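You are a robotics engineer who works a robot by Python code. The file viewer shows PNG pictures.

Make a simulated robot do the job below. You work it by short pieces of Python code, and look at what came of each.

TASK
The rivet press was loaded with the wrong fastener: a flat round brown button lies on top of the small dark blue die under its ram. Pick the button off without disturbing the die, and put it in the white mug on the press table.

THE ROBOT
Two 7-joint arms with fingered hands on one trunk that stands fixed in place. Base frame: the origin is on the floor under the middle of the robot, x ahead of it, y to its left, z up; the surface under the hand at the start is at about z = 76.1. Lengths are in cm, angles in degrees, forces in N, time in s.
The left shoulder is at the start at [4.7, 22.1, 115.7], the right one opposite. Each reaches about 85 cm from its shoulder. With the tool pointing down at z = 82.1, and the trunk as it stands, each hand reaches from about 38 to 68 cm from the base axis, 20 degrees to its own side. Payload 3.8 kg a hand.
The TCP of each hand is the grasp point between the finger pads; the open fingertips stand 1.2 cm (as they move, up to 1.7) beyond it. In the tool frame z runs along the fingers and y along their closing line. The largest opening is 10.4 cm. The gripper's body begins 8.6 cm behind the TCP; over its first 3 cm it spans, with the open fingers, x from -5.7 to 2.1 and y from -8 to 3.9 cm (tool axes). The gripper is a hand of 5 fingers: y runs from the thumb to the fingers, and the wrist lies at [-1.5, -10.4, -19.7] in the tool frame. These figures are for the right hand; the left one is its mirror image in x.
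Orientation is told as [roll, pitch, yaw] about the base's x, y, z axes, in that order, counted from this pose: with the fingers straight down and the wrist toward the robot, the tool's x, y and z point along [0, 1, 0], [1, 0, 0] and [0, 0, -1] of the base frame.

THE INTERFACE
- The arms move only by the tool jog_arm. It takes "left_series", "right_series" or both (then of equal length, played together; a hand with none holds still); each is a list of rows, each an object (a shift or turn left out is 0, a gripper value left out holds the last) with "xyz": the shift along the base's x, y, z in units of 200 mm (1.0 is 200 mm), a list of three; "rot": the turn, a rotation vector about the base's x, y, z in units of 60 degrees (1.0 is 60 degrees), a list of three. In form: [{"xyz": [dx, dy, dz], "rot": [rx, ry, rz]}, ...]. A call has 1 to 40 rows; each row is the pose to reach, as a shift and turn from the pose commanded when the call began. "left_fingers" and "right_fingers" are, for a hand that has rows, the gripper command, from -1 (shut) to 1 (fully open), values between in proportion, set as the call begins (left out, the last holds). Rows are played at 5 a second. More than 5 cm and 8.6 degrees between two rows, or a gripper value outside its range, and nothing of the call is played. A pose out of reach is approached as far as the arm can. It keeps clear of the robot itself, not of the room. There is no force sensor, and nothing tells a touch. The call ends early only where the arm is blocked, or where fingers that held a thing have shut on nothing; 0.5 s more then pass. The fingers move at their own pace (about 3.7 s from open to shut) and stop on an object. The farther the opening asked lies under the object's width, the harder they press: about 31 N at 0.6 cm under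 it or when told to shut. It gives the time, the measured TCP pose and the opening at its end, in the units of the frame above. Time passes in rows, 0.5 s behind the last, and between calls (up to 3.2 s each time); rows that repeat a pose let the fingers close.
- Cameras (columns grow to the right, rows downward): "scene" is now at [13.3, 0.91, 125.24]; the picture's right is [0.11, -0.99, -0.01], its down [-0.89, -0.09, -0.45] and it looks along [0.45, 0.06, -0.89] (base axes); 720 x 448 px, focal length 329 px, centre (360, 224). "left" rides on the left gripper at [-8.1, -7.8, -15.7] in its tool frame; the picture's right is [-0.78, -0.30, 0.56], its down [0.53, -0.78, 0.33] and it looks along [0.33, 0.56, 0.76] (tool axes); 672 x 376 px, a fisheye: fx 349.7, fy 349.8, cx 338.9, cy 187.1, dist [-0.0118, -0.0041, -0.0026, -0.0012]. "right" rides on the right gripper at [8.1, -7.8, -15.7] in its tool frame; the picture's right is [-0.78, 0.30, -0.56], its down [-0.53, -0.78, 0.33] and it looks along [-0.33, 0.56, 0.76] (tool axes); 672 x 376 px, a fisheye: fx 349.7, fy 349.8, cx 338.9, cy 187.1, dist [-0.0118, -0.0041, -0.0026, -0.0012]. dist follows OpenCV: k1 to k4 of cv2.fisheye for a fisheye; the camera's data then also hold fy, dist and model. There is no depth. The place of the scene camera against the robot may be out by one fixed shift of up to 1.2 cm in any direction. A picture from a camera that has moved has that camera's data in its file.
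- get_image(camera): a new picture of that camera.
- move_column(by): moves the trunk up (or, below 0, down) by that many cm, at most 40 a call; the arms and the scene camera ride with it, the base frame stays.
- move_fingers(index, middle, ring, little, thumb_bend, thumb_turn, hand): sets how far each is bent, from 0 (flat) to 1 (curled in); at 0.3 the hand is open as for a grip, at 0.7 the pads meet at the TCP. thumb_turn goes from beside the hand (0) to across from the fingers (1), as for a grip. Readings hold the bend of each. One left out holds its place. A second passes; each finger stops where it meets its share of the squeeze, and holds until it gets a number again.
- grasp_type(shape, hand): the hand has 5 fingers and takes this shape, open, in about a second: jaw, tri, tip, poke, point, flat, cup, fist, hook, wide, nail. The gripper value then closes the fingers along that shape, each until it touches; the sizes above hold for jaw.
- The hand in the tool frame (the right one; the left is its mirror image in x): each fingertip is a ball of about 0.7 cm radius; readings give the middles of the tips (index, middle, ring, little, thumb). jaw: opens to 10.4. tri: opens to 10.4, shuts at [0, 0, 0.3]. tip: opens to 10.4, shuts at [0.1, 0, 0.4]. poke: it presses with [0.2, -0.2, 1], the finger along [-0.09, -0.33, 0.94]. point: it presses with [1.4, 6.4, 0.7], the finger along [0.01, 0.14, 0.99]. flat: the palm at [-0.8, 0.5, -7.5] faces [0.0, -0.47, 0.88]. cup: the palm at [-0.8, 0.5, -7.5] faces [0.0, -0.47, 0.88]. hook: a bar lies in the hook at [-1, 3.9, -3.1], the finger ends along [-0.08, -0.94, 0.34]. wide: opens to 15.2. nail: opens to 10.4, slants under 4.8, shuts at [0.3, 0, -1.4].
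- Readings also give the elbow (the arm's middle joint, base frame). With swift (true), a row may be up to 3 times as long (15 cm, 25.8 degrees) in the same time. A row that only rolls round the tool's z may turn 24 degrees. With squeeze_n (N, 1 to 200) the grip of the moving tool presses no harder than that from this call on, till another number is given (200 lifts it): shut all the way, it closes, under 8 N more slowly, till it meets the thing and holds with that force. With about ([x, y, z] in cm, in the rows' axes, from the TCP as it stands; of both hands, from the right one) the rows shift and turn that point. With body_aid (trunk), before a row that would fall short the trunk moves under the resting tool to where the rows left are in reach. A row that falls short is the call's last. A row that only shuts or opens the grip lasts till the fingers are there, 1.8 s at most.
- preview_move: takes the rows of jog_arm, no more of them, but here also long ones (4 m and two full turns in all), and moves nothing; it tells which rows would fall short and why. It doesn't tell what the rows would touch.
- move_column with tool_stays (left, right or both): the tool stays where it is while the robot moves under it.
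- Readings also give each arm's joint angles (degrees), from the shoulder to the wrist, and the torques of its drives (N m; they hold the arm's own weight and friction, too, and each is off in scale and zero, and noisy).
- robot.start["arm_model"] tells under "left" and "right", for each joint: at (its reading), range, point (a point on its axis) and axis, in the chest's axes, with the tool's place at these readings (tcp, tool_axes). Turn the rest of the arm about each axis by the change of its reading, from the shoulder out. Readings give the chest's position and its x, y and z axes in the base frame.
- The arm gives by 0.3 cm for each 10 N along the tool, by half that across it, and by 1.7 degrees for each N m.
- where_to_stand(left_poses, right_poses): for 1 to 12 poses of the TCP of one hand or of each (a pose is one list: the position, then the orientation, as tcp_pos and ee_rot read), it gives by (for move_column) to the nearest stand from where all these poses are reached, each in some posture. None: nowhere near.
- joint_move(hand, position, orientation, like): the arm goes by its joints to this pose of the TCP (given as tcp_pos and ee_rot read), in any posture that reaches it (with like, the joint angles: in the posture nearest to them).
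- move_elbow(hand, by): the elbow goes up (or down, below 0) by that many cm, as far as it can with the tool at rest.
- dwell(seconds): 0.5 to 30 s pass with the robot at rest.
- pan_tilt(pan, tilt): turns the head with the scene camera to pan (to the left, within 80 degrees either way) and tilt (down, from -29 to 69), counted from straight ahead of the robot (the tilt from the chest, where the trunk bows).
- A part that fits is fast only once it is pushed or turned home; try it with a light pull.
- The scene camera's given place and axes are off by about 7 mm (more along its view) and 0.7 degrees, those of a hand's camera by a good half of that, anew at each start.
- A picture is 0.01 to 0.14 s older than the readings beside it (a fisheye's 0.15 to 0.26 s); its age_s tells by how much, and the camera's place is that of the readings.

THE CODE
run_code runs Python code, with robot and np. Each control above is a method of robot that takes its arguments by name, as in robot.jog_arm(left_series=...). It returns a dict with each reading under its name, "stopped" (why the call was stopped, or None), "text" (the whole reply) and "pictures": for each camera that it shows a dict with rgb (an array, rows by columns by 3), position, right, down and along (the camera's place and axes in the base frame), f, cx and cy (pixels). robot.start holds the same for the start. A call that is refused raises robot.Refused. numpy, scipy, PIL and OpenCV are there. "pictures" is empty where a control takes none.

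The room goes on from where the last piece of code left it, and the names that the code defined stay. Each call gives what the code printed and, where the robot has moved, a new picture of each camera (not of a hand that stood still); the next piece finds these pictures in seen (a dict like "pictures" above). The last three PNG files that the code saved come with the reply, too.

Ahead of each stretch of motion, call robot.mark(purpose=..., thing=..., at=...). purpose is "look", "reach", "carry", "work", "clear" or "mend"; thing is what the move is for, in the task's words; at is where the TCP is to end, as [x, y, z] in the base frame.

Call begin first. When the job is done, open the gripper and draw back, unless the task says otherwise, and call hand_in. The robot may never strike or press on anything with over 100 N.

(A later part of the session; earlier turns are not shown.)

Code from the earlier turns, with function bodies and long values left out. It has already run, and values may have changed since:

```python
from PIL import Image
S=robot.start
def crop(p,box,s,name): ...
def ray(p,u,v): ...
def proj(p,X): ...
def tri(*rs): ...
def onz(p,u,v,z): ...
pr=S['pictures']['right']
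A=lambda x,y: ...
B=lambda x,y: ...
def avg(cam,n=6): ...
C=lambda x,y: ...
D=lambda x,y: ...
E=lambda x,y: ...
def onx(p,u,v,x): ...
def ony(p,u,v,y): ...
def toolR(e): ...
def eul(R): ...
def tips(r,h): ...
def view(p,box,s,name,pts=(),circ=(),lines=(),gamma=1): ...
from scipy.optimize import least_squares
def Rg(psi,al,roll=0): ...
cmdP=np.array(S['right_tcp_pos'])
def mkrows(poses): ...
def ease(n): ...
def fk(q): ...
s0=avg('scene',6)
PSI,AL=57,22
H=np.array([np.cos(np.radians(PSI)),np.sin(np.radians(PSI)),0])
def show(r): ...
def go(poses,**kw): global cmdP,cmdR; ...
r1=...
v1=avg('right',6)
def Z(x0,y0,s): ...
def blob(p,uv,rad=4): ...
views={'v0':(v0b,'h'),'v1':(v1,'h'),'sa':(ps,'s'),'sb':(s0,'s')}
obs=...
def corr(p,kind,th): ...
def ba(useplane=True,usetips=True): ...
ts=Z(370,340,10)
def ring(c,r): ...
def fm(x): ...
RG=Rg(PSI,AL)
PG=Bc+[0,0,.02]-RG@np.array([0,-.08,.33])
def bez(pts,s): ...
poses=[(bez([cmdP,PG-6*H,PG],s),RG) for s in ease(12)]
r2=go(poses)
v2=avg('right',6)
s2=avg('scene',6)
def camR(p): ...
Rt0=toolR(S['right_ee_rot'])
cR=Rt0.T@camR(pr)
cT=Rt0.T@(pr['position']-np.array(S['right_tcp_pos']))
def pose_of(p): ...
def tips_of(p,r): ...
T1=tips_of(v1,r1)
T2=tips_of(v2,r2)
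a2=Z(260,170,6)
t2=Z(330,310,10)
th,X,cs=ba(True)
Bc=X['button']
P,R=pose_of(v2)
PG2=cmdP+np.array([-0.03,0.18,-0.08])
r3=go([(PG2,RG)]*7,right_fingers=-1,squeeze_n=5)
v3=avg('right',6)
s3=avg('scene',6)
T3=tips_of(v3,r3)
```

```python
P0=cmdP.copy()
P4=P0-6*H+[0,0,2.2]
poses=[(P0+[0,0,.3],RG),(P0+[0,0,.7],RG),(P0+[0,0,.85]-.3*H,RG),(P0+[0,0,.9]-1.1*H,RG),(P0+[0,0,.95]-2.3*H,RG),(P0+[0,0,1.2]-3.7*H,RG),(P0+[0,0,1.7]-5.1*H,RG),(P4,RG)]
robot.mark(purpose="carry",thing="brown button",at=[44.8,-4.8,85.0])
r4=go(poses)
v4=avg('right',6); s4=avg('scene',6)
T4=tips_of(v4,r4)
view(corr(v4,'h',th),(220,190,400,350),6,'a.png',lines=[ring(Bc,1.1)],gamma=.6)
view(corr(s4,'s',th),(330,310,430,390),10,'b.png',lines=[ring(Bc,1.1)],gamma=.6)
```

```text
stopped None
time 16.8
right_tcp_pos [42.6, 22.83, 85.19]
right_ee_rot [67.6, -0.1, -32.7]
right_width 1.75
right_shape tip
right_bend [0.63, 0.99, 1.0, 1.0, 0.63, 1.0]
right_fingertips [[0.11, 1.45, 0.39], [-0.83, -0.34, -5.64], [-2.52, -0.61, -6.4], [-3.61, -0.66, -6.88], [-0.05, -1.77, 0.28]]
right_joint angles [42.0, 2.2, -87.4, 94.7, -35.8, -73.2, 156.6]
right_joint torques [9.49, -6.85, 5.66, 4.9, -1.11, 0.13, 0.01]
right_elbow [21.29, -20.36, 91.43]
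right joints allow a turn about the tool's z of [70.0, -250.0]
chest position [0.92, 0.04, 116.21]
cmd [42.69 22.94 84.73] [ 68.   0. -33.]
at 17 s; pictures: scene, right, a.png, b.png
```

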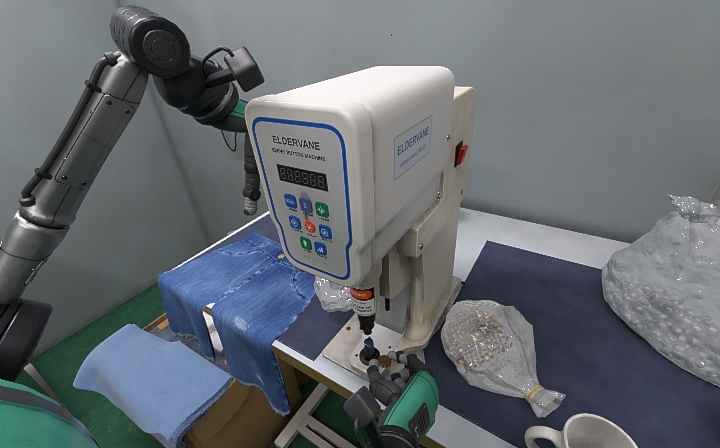

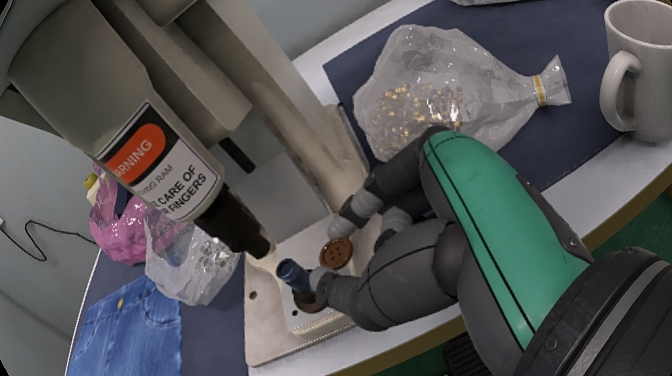

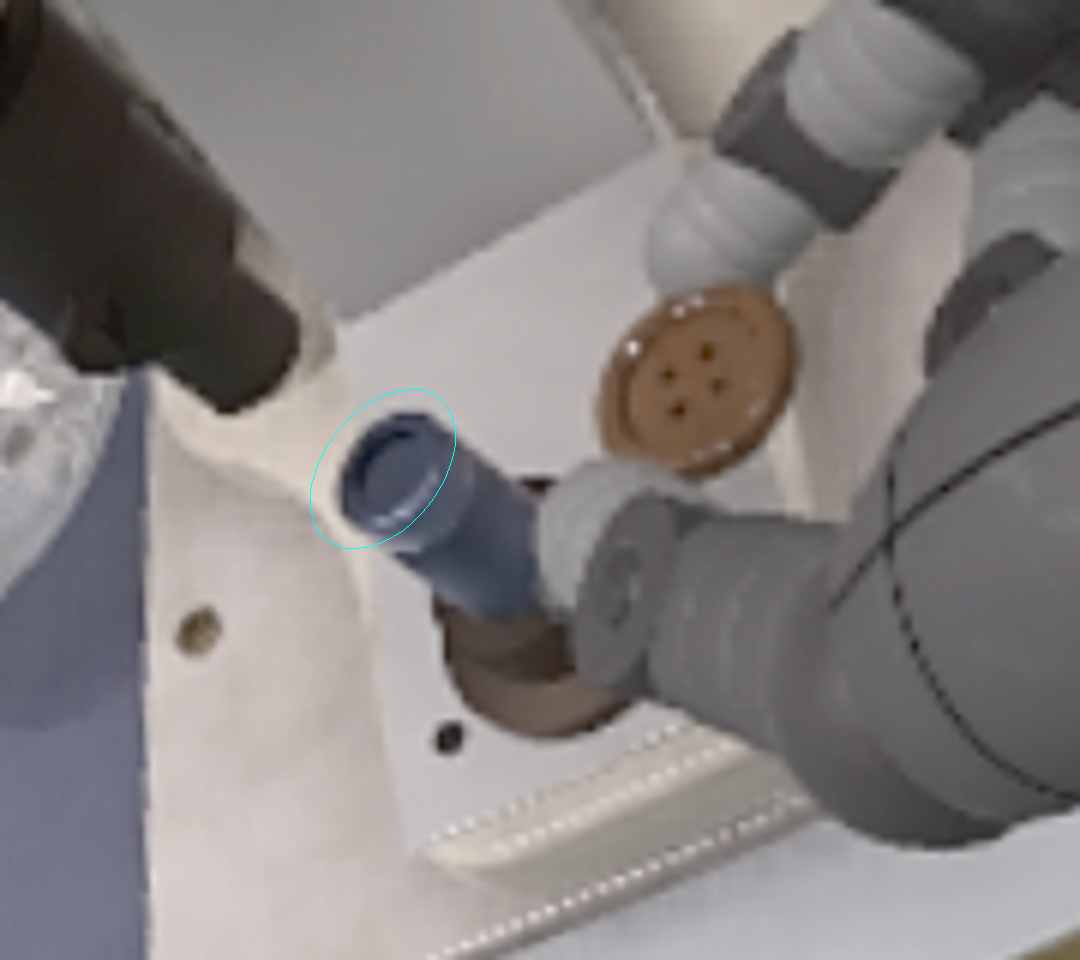

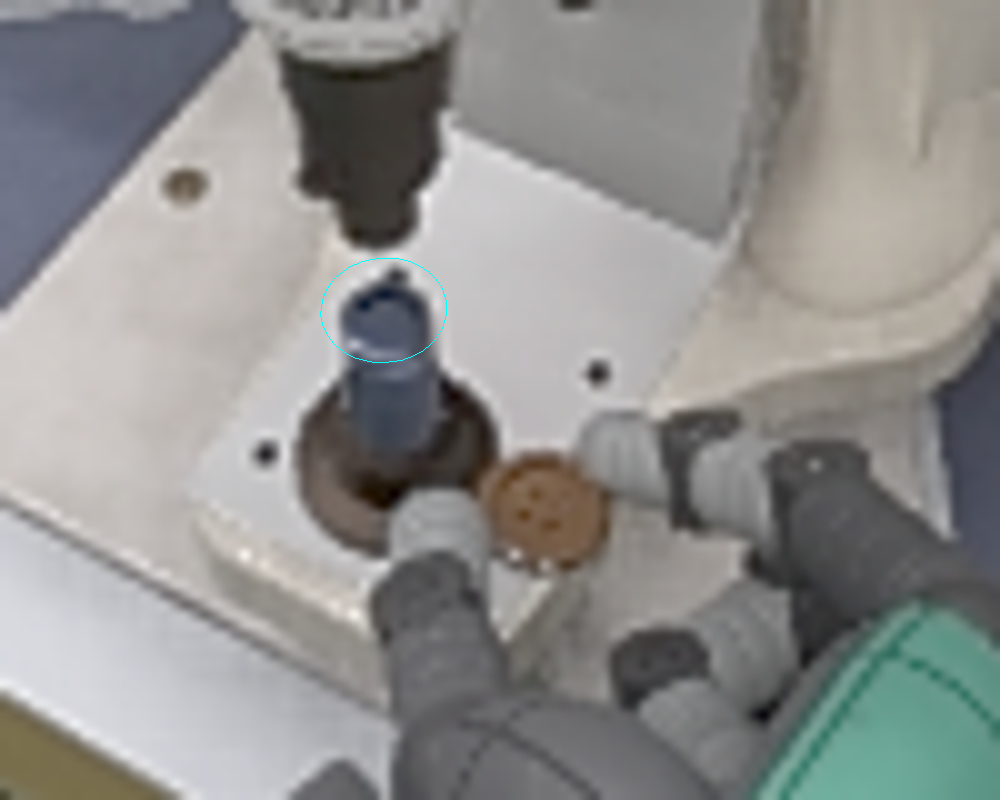

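```python
c4=corr(v4,'h',th); cs4=corr(s4,'s',th); a4=Z(220,190,6); P,R=pose_of(v4)
for n,a,b in [('btn',(697,380),(546,512)),('dip',(762,95),(705,425)),('thumbIP',(620,585),(420,590))]:
    Xp,e=tri(ray(c4,*a4(*a)),ray(cs4,*t2(*b))); print(n,R.T@(Xp-P),e)
Xp,e=tri(ray(c4,376,164),ray(cs4,*t2(815,463))); print('pip',R.T@(Xp-P),e)
MUG=least_squares(fm,[45,-5,85,4]).x; print(MUG)
hand=[((0.1,1.45,.4),.75),((0,-1.8,.3),.85),((.2,2.8,-.2),.9),((.4,4.3,-2),1.),((0,-2.9,-1.6),1.),((0,-3,-5),1.6),((-1,2.5,-3.6),1),((-1,.5,-4),.9),((-2.6,2.5,-4.2),1),((-4.2,2,-5.3),1),((-4.6,3,-8.5),1.3),((-4.5,-3,-12),1.5),((-1.5,-5.5,-13.5),4.3),((-1.5,-10.4,-19.7),5)]
def clr(P,R):
    out=[]
    for c,rad in hand:
        Xp=P+R@np.array(c); rr=np.linalg.norm(Xp[:2]-MUG[:2])
        out.append(np.hypot(rr-3.8,max(0,Xp[2]-(MUG[2])))-.2-rad)
    return round(min(out),2),int(np.argmin(out))
PSI2,AL2=90,72
RM=Rg(PSI2,AL2); PM=np.array([MUG[0]-.2,MUG[1],86.3])
poses=[]
for s in ease(20):
    w=min(1,s/.92); w=w*w*(3-2*w)*.5+w*.5
    poses.append((bez([cmdP,[39.5,15,89],PM+[0,0,12],PM],s),Rg(PSI+(PSI2-PSI)*w,AL+(AL2-AL)*w)))
for Pp,Rp in poses: print(Pp,clr(Pp,Rp),Pp+Rp@cT)
print(robot.preview_move(right_series=mkrows(poses))['text'])
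```

```text
btn [-0.03 -0.24 -0.3 ] [0.04213057462240701, 0.042130574622405915]
dip [ 0.55  2.45 -0.79] [0.044301876731304264, 0.044301876731308885]
thumbIP [ 1.02 -3.02 -2.26] [0.06447028505401924, 0.06447028505402347]
pip [ 1.94  2.49 -4.85] [0.06775940675556741, 0.06775940675558206]
[44.72 -5.01 85.57  4.01]
[42.63 22.79 84.81] (np.float64(13.43), 10) [29.75 17.28 98.3 ]
[42.47 22.34 85.05] (np.float64(13.0), 10) [29.69 16.85 98.66]
[42.24 21.54 85.47] (np.float64(12.22), 10) [29.66 16.11 99.27]
[41.99 20.36 86.07] (np.float64(11.07), 10) [ 29.71  15.04 100.18]
[41.77 18.78 86.85] (np.float64(9.54), 10) [ 29.93  13.63 101.39]
[41.65 16.77 87.78] (np.float64(7.84), 10) [ 30.36  11.92 102.86]
[41.64 14.39 88.82] (np.float64(6.36), 10) [ 31.03   9.99 104.51]
[41.78 11.71 89.87] (np.float64(5.77), 10) [ 31.88   7.95 106.19]
[42.04  8.86 90.84] (np.float64(5.8), 9) [ 32.85   5.93 107.73]
[42.41  5.99 91.62] (np.float64(6.21), 9) [ 33.81   4.04 108.95]
[42.84  3.26 92.09] (np.float64(6.76), 0) [ 34.68   2.36 109.73]
[43.27  0.83 92.2 ] (np.float64(5.73), 0) [ 35.39   0.95 109.98]
[43.67 -1.19 91.9 ] (np.float64(5.07), 0) [ 35.91  -0.16 109.71]
[44.   -2.74 91.24] (np.float64(4.34), 1) [ 36.26  -0.96 108.99]
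[44.24 -3.83 90.28] (np.float64(3.53), 1) [ 36.48  -1.49 107.96]
[44.4  -4.49 89.18] (np.float64(2.63), 1) [ 36.59  -1.78 106.78]
[44.48 -4.84 88.08] (np.float64(1.77), 1) [ 36.66  -2.03 105.66]
[44.52 -4.98 87.14] (np.float64(1.09), 2) [ 36.7   -2.17 104.73]
[44.52 -5.01 86.52] (np.float64(0.6), 2) [ 36.7  -2.2 104.1]
[44.52 -5.01 86.3 ] (np.float64(0.45), 2) [ 36.7   -2.2  103.89]
every row is in reach
right fingertips at the last pose, as now bent (base frame): [[45.9, -5.0, 86.1], [44.1, -7.6, 91.6], [43.8, -9.4, 91.8], [43.8, -10.6, 91.9], [42.7, -5.0, 86.2]]
at 17 s; pictures: scene
```

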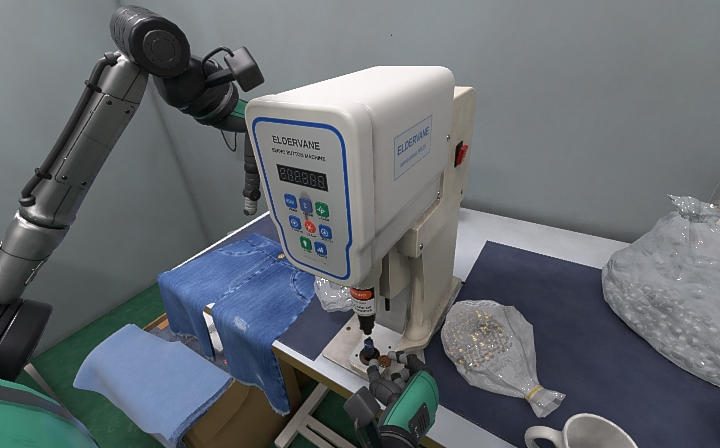

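```python
PM=np.array([MUG[0]-.05,MUG[1],86.3])
poses=[]
for s in ease(20):
    w=min(1,s/.92); w=w*w*(3-2*w)*.5+w*.5
    poses.append((bez([cmdP,[39.5,15,89],PM+[0,0,12],PM],s),Rg(PSI+(PSI2-PSI)*w,AL+(AL2-AL)*w)))
robot.mark(purpose="carry",thing="brown button",at=[float(v) for v in PM])
r5=go(poses)
v5=avg('right',4); s5=avg('scene',4)
view(corr(v5,'h',th),(230,150,450,360),5,'a.png',lines=[ring(MUG[:3],4.0)],pts=[MUG[:3]],gamma=.7)
view(corr(s5,'s',th),(500,330,680,448),6,'b.png',lines=[ring(MUG[:3],4.0)],pts=[MUG[:3]],gamma=.7)
```

```text
stopped None
time 21.3
right_tcp_pos [44.44, -5.05, 86.29]
right_ee_rot [18.0, -0.2, -0.1]
right_width 1.75
right_shape tip
right_bend [0.63, 0.99, 1.0, 1.0, 0.63, 1.0]
right_fingertips [[0.11, 1.45, 0.39], [-0.78, -0.23, -5.65], [-2.52, -0.61, -6.4], [-3.61, -0.66, -6.88], [-0.05, -1.77, 0.28]]
right_joint angles [64.5, 51.9, -77.3, 128.0, 32.5, -67.1, 86.2]
right_joint torques [11.2, 0.96, 8.03, 2.27, -0.74, 0.43, -0.03]
right_elbow [22.21, -43.25, 105.34]
right joints allow a turn about the tool's z of [100.0, -50.0]
chest position [0.93, 0.04, 116.2]
cmd [44.67 -5.01 86.3 ] [18.  0. -0.]
at 21 s; pictures: scene, right, a.png, b.png
```

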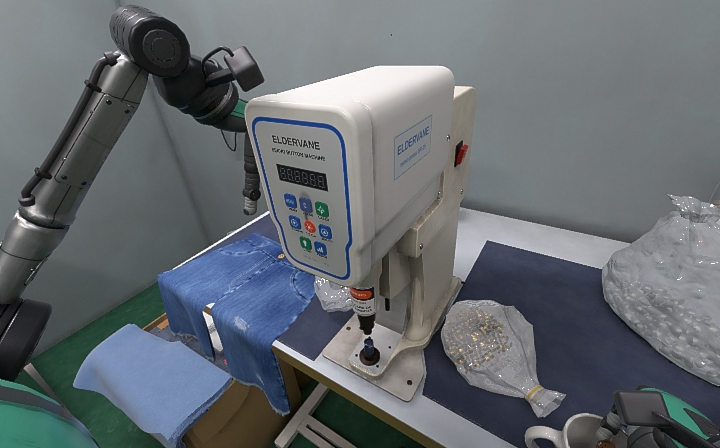

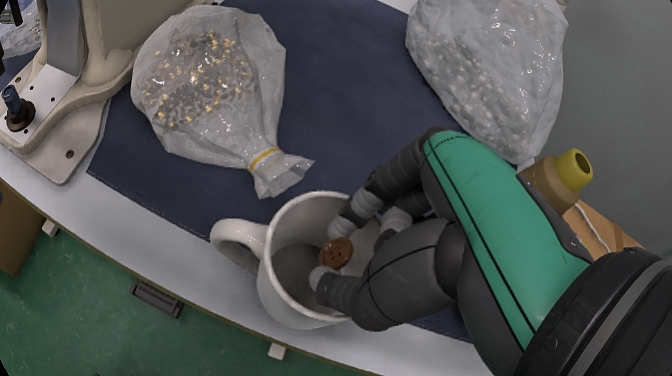

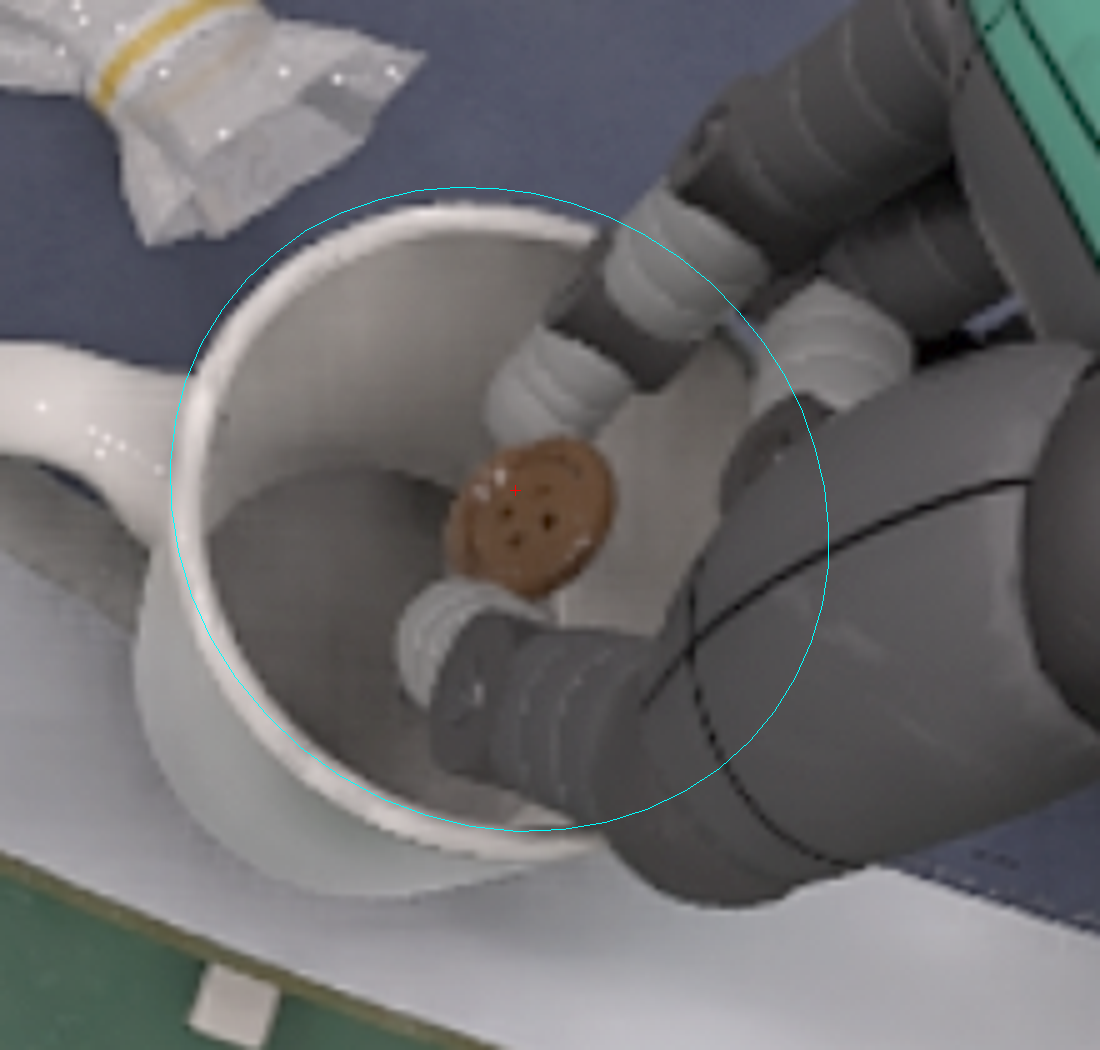

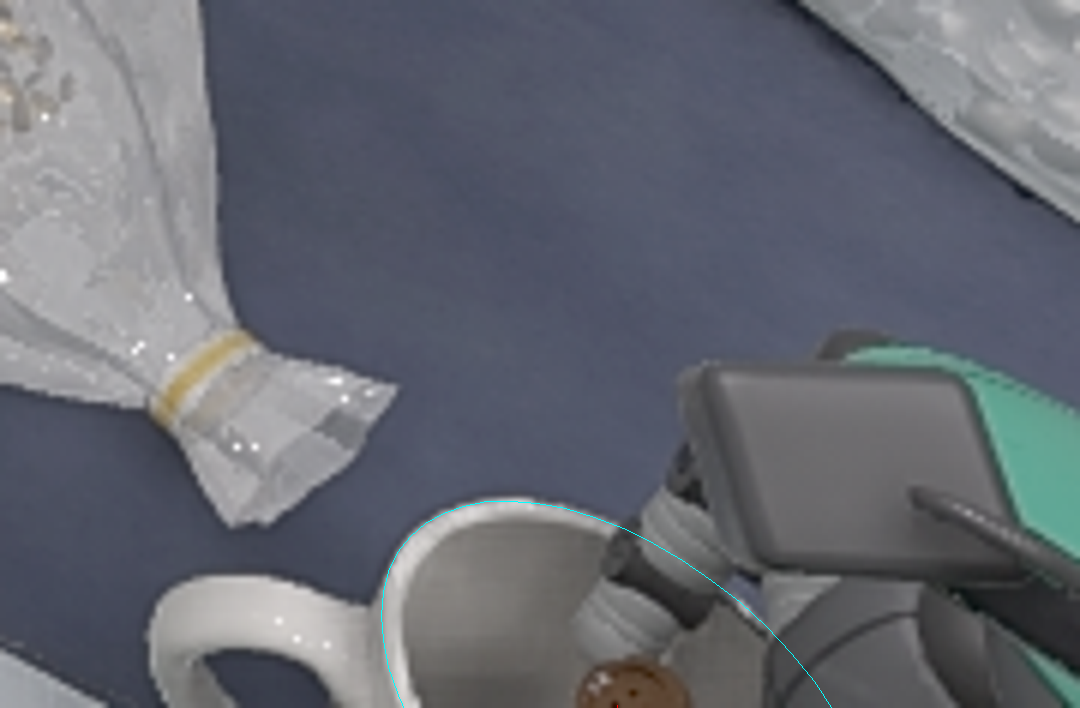

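```python
robot.mark(purpose="clear",thing="brown button",at=[float(v) for v in PM])
r6=go([(PM,RM)]*2,right_fingers=-0.35)
v6=avg('right',4)
view(corr(v6,'h',th),(230,150,450,360),5,'a.png',gamma=.7)
```

```text
stopped None
time 23.0
right_tcp_pos [44.46, -5.06, 86.25]
right_ee_rot [18.0, -0.2, -0.1]
right_width 3.27
right_shape tip
right_bend [0.56, 0.93, 0.96, 0.96, 0.57, 1.0]
right_fingertips [[-0.02, 2.42, 0.43], [-0.77, -0.44, -4.8], [-2.47, -0.72, -5.55], [-3.54, -0.86, -6.25], [-0.11, -2.55, 0.33]]
right_joint angles [64.4, 51.9, -77.3, 127.9, 32.4, -67.0, 86.2]
right_joint torques [12.06, 1.55, 8.43, 2.53, -0.66, 0.32, 0.01]
right_elbow [22.21, -43.25, 105.34]
right joints allow a turn about the tool's z of [100.0, -50.0]
chest position [0.93, 0.04, 116.2]
cmd [44.67 -5.01 86.3 ] [18.  0. -0.]
at 23 s; pictures: scene, right, a.png
```

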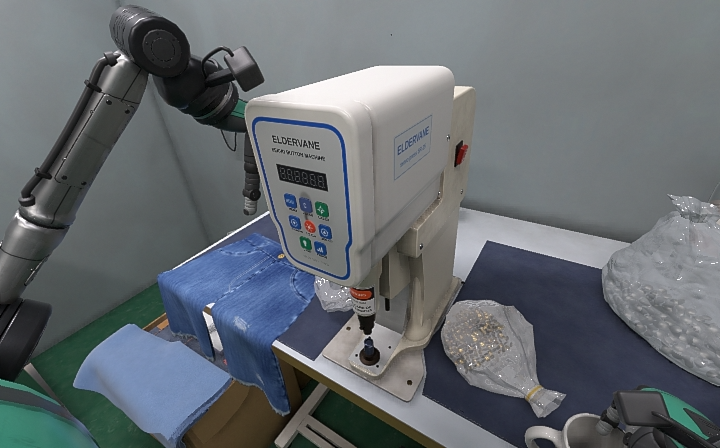

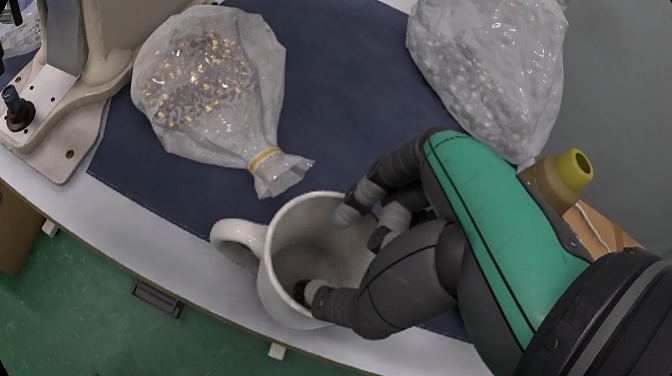

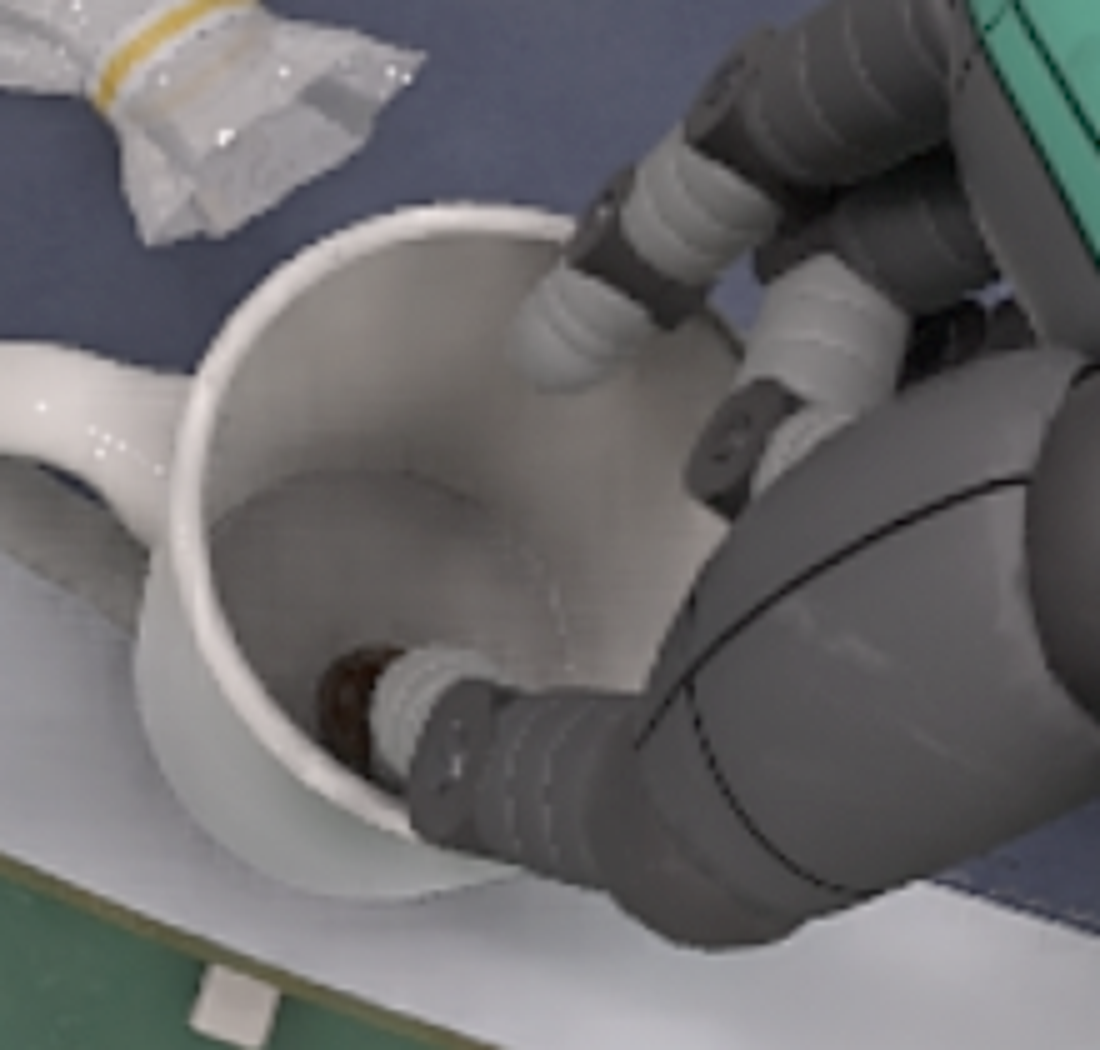

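```python
PE=np.array([44.7,-5.5,101.0])
robot.mark(purpose="clear",thing="white mug",at=[float(v) for v in PE])
r7=go([(PM+[0,0,d],RM) for d in (1.2,3.5)])
Pa=cmdP.copy()
r8=go([(Pa+(PE-Pa)*s,RM) for s in ease(8)],right_fingers=1)
v8=avg('right',6); s8=avg('scene',6)
u,v=proj(v8,MUG[:3]).astype(int)
view(v8,(u-70,v-70,u+70,min(376,v+70)),6,'a.png',gamma=.7)
box=(335,315,405,385)
im=Image.new('RGB',(1400,700))
for i,p in enumerate((s0,s8)):
    view(p,box,10,'t.png',gamma=.6); im.paste(Image.open('t.png'),(700*i,0))
import os; os.remove('t.png'); im.save('b.png')
```

```text
stopped None
time 23.8
right_tcp_pos [44.48, -5.27, 89.92]
right_ee_rot [18.0, -0.2, -0.1]
right_width 3.27
right_shape tip
right_bend [0.56, 0.93, 0.95, 0.96, 0.57, 1.0]
right_fingertips [[-0.02, 2.42, 0.43], [-0.77, -0.44, -4.8], [-2.47, -0.72, -5.55], [-3.54, -0.86, -6.25], [-0.11, -2.55, 0.33]]
right_joint angles [67.4, 52.4, -74.0, 130.3, 37.8, -70.8, 85.0]
right_joint torques [12.41, 0.84, 8.1, 1.75, -0.54, 0.35, -0.06]
right_elbow [22.59, -43.46, 106.51]
right joints allow a turn about the tool's z of [100.0, -230.0]
chest position [0.92, 0.04, 116.2]
cmd [44.67 -5.01 89.8 ] [18.  0. -0.]
stopped None
time 25.9
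right_tcp_pos [44.57, -5.47, 101.19]
right_ee_rot [18.0, -0.2, -0.1]
right_width 9.24
right_shape tip
right_bend [0.31, 0.93, 0.95, 0.96, 0.34, 0.97]
right_fingertips [[0.0, 5.76, 0.24], [-0.77, -0.44, -4.8], [-2.47, -0.72, -5.55], [-3.54, -0.86, -6.25], [-0.06, -6.01, 0.07]]
right_joint angles [79.3, 51.1, -64.3, 131.5, 56.0, -81.6, 81.6]
right_joint torques [12.33, 0.2, 8.25, 0.06, -0.73, 0.45, -0.04]
right_elbow [24.66, -43.26, 110.58]
right joints allow a turn about the tool's z of [100.0, -230.0]
chest position [0.85, -0.08, 116.13]
cmd [ 44.7  -5.5 101. ] [18.  0. -0.]
at 29 s; pictures: scene, right, a.png, b.png
```

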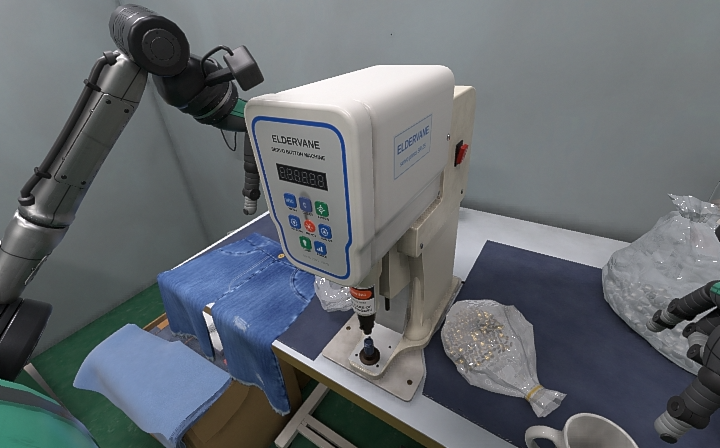

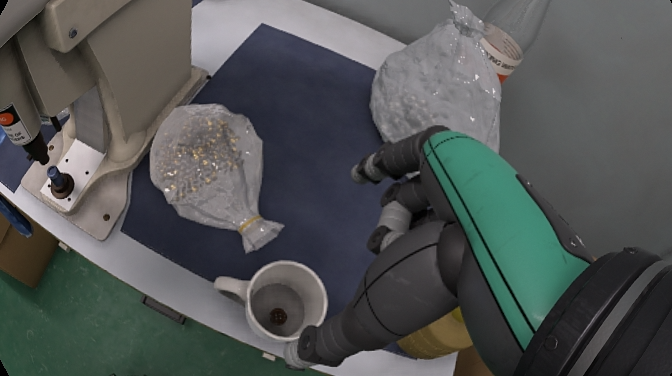

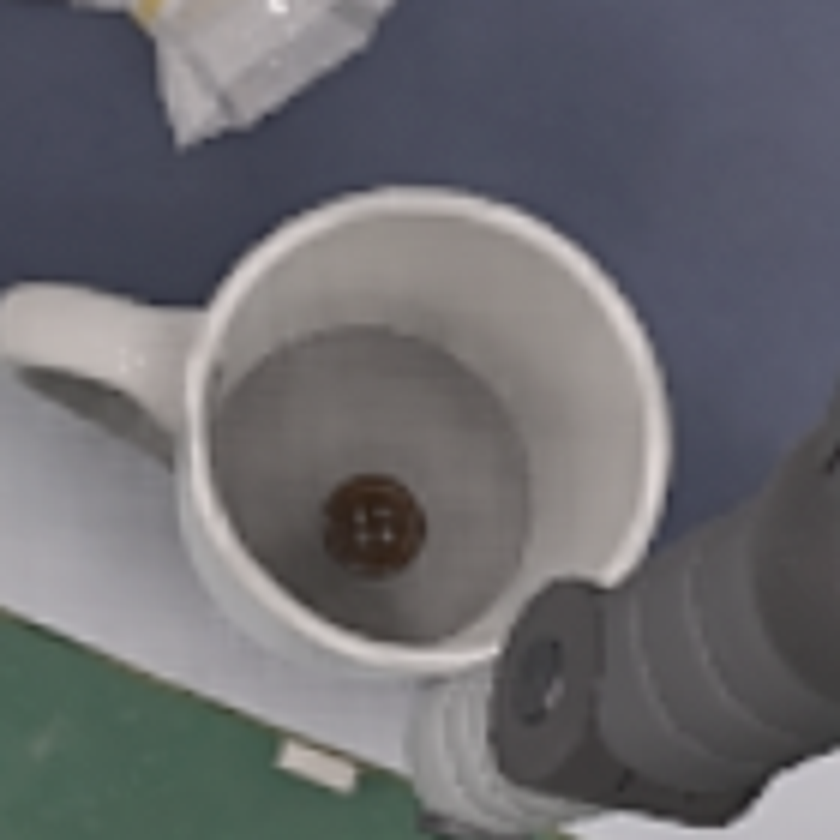

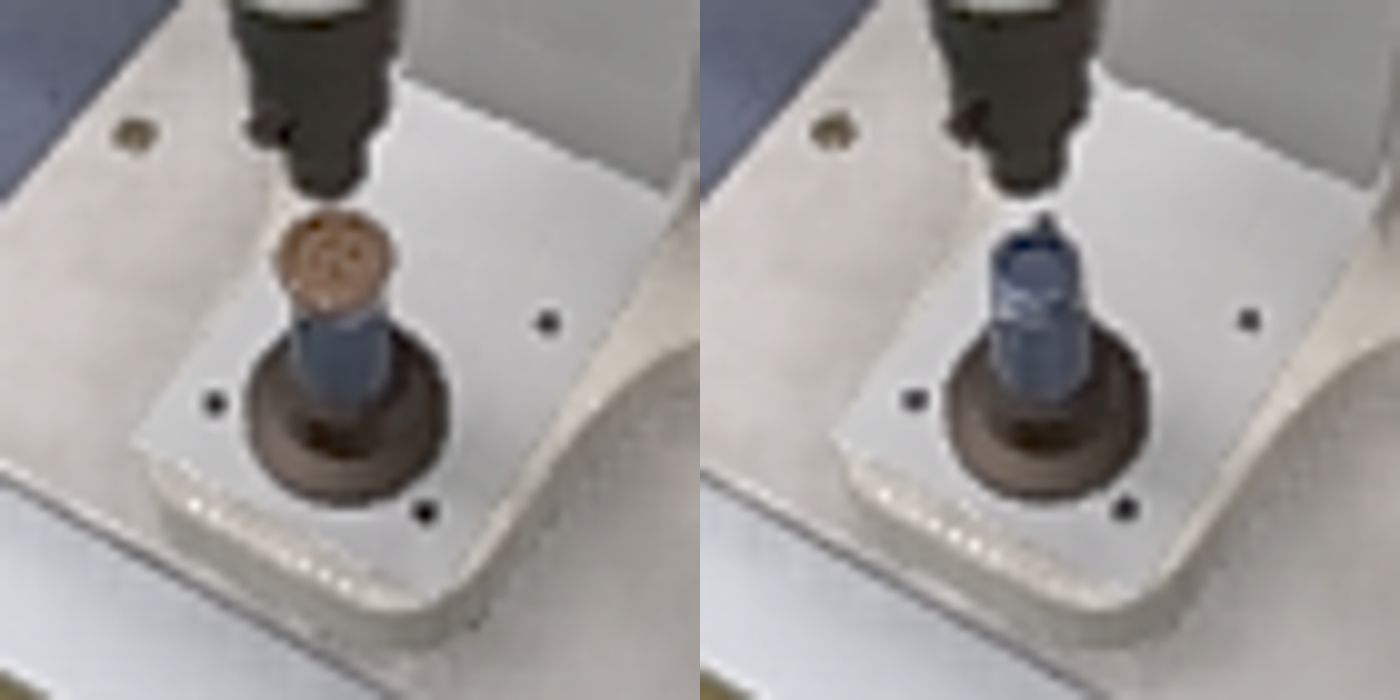

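Request:
hand_in()

```text
Handed in.
```

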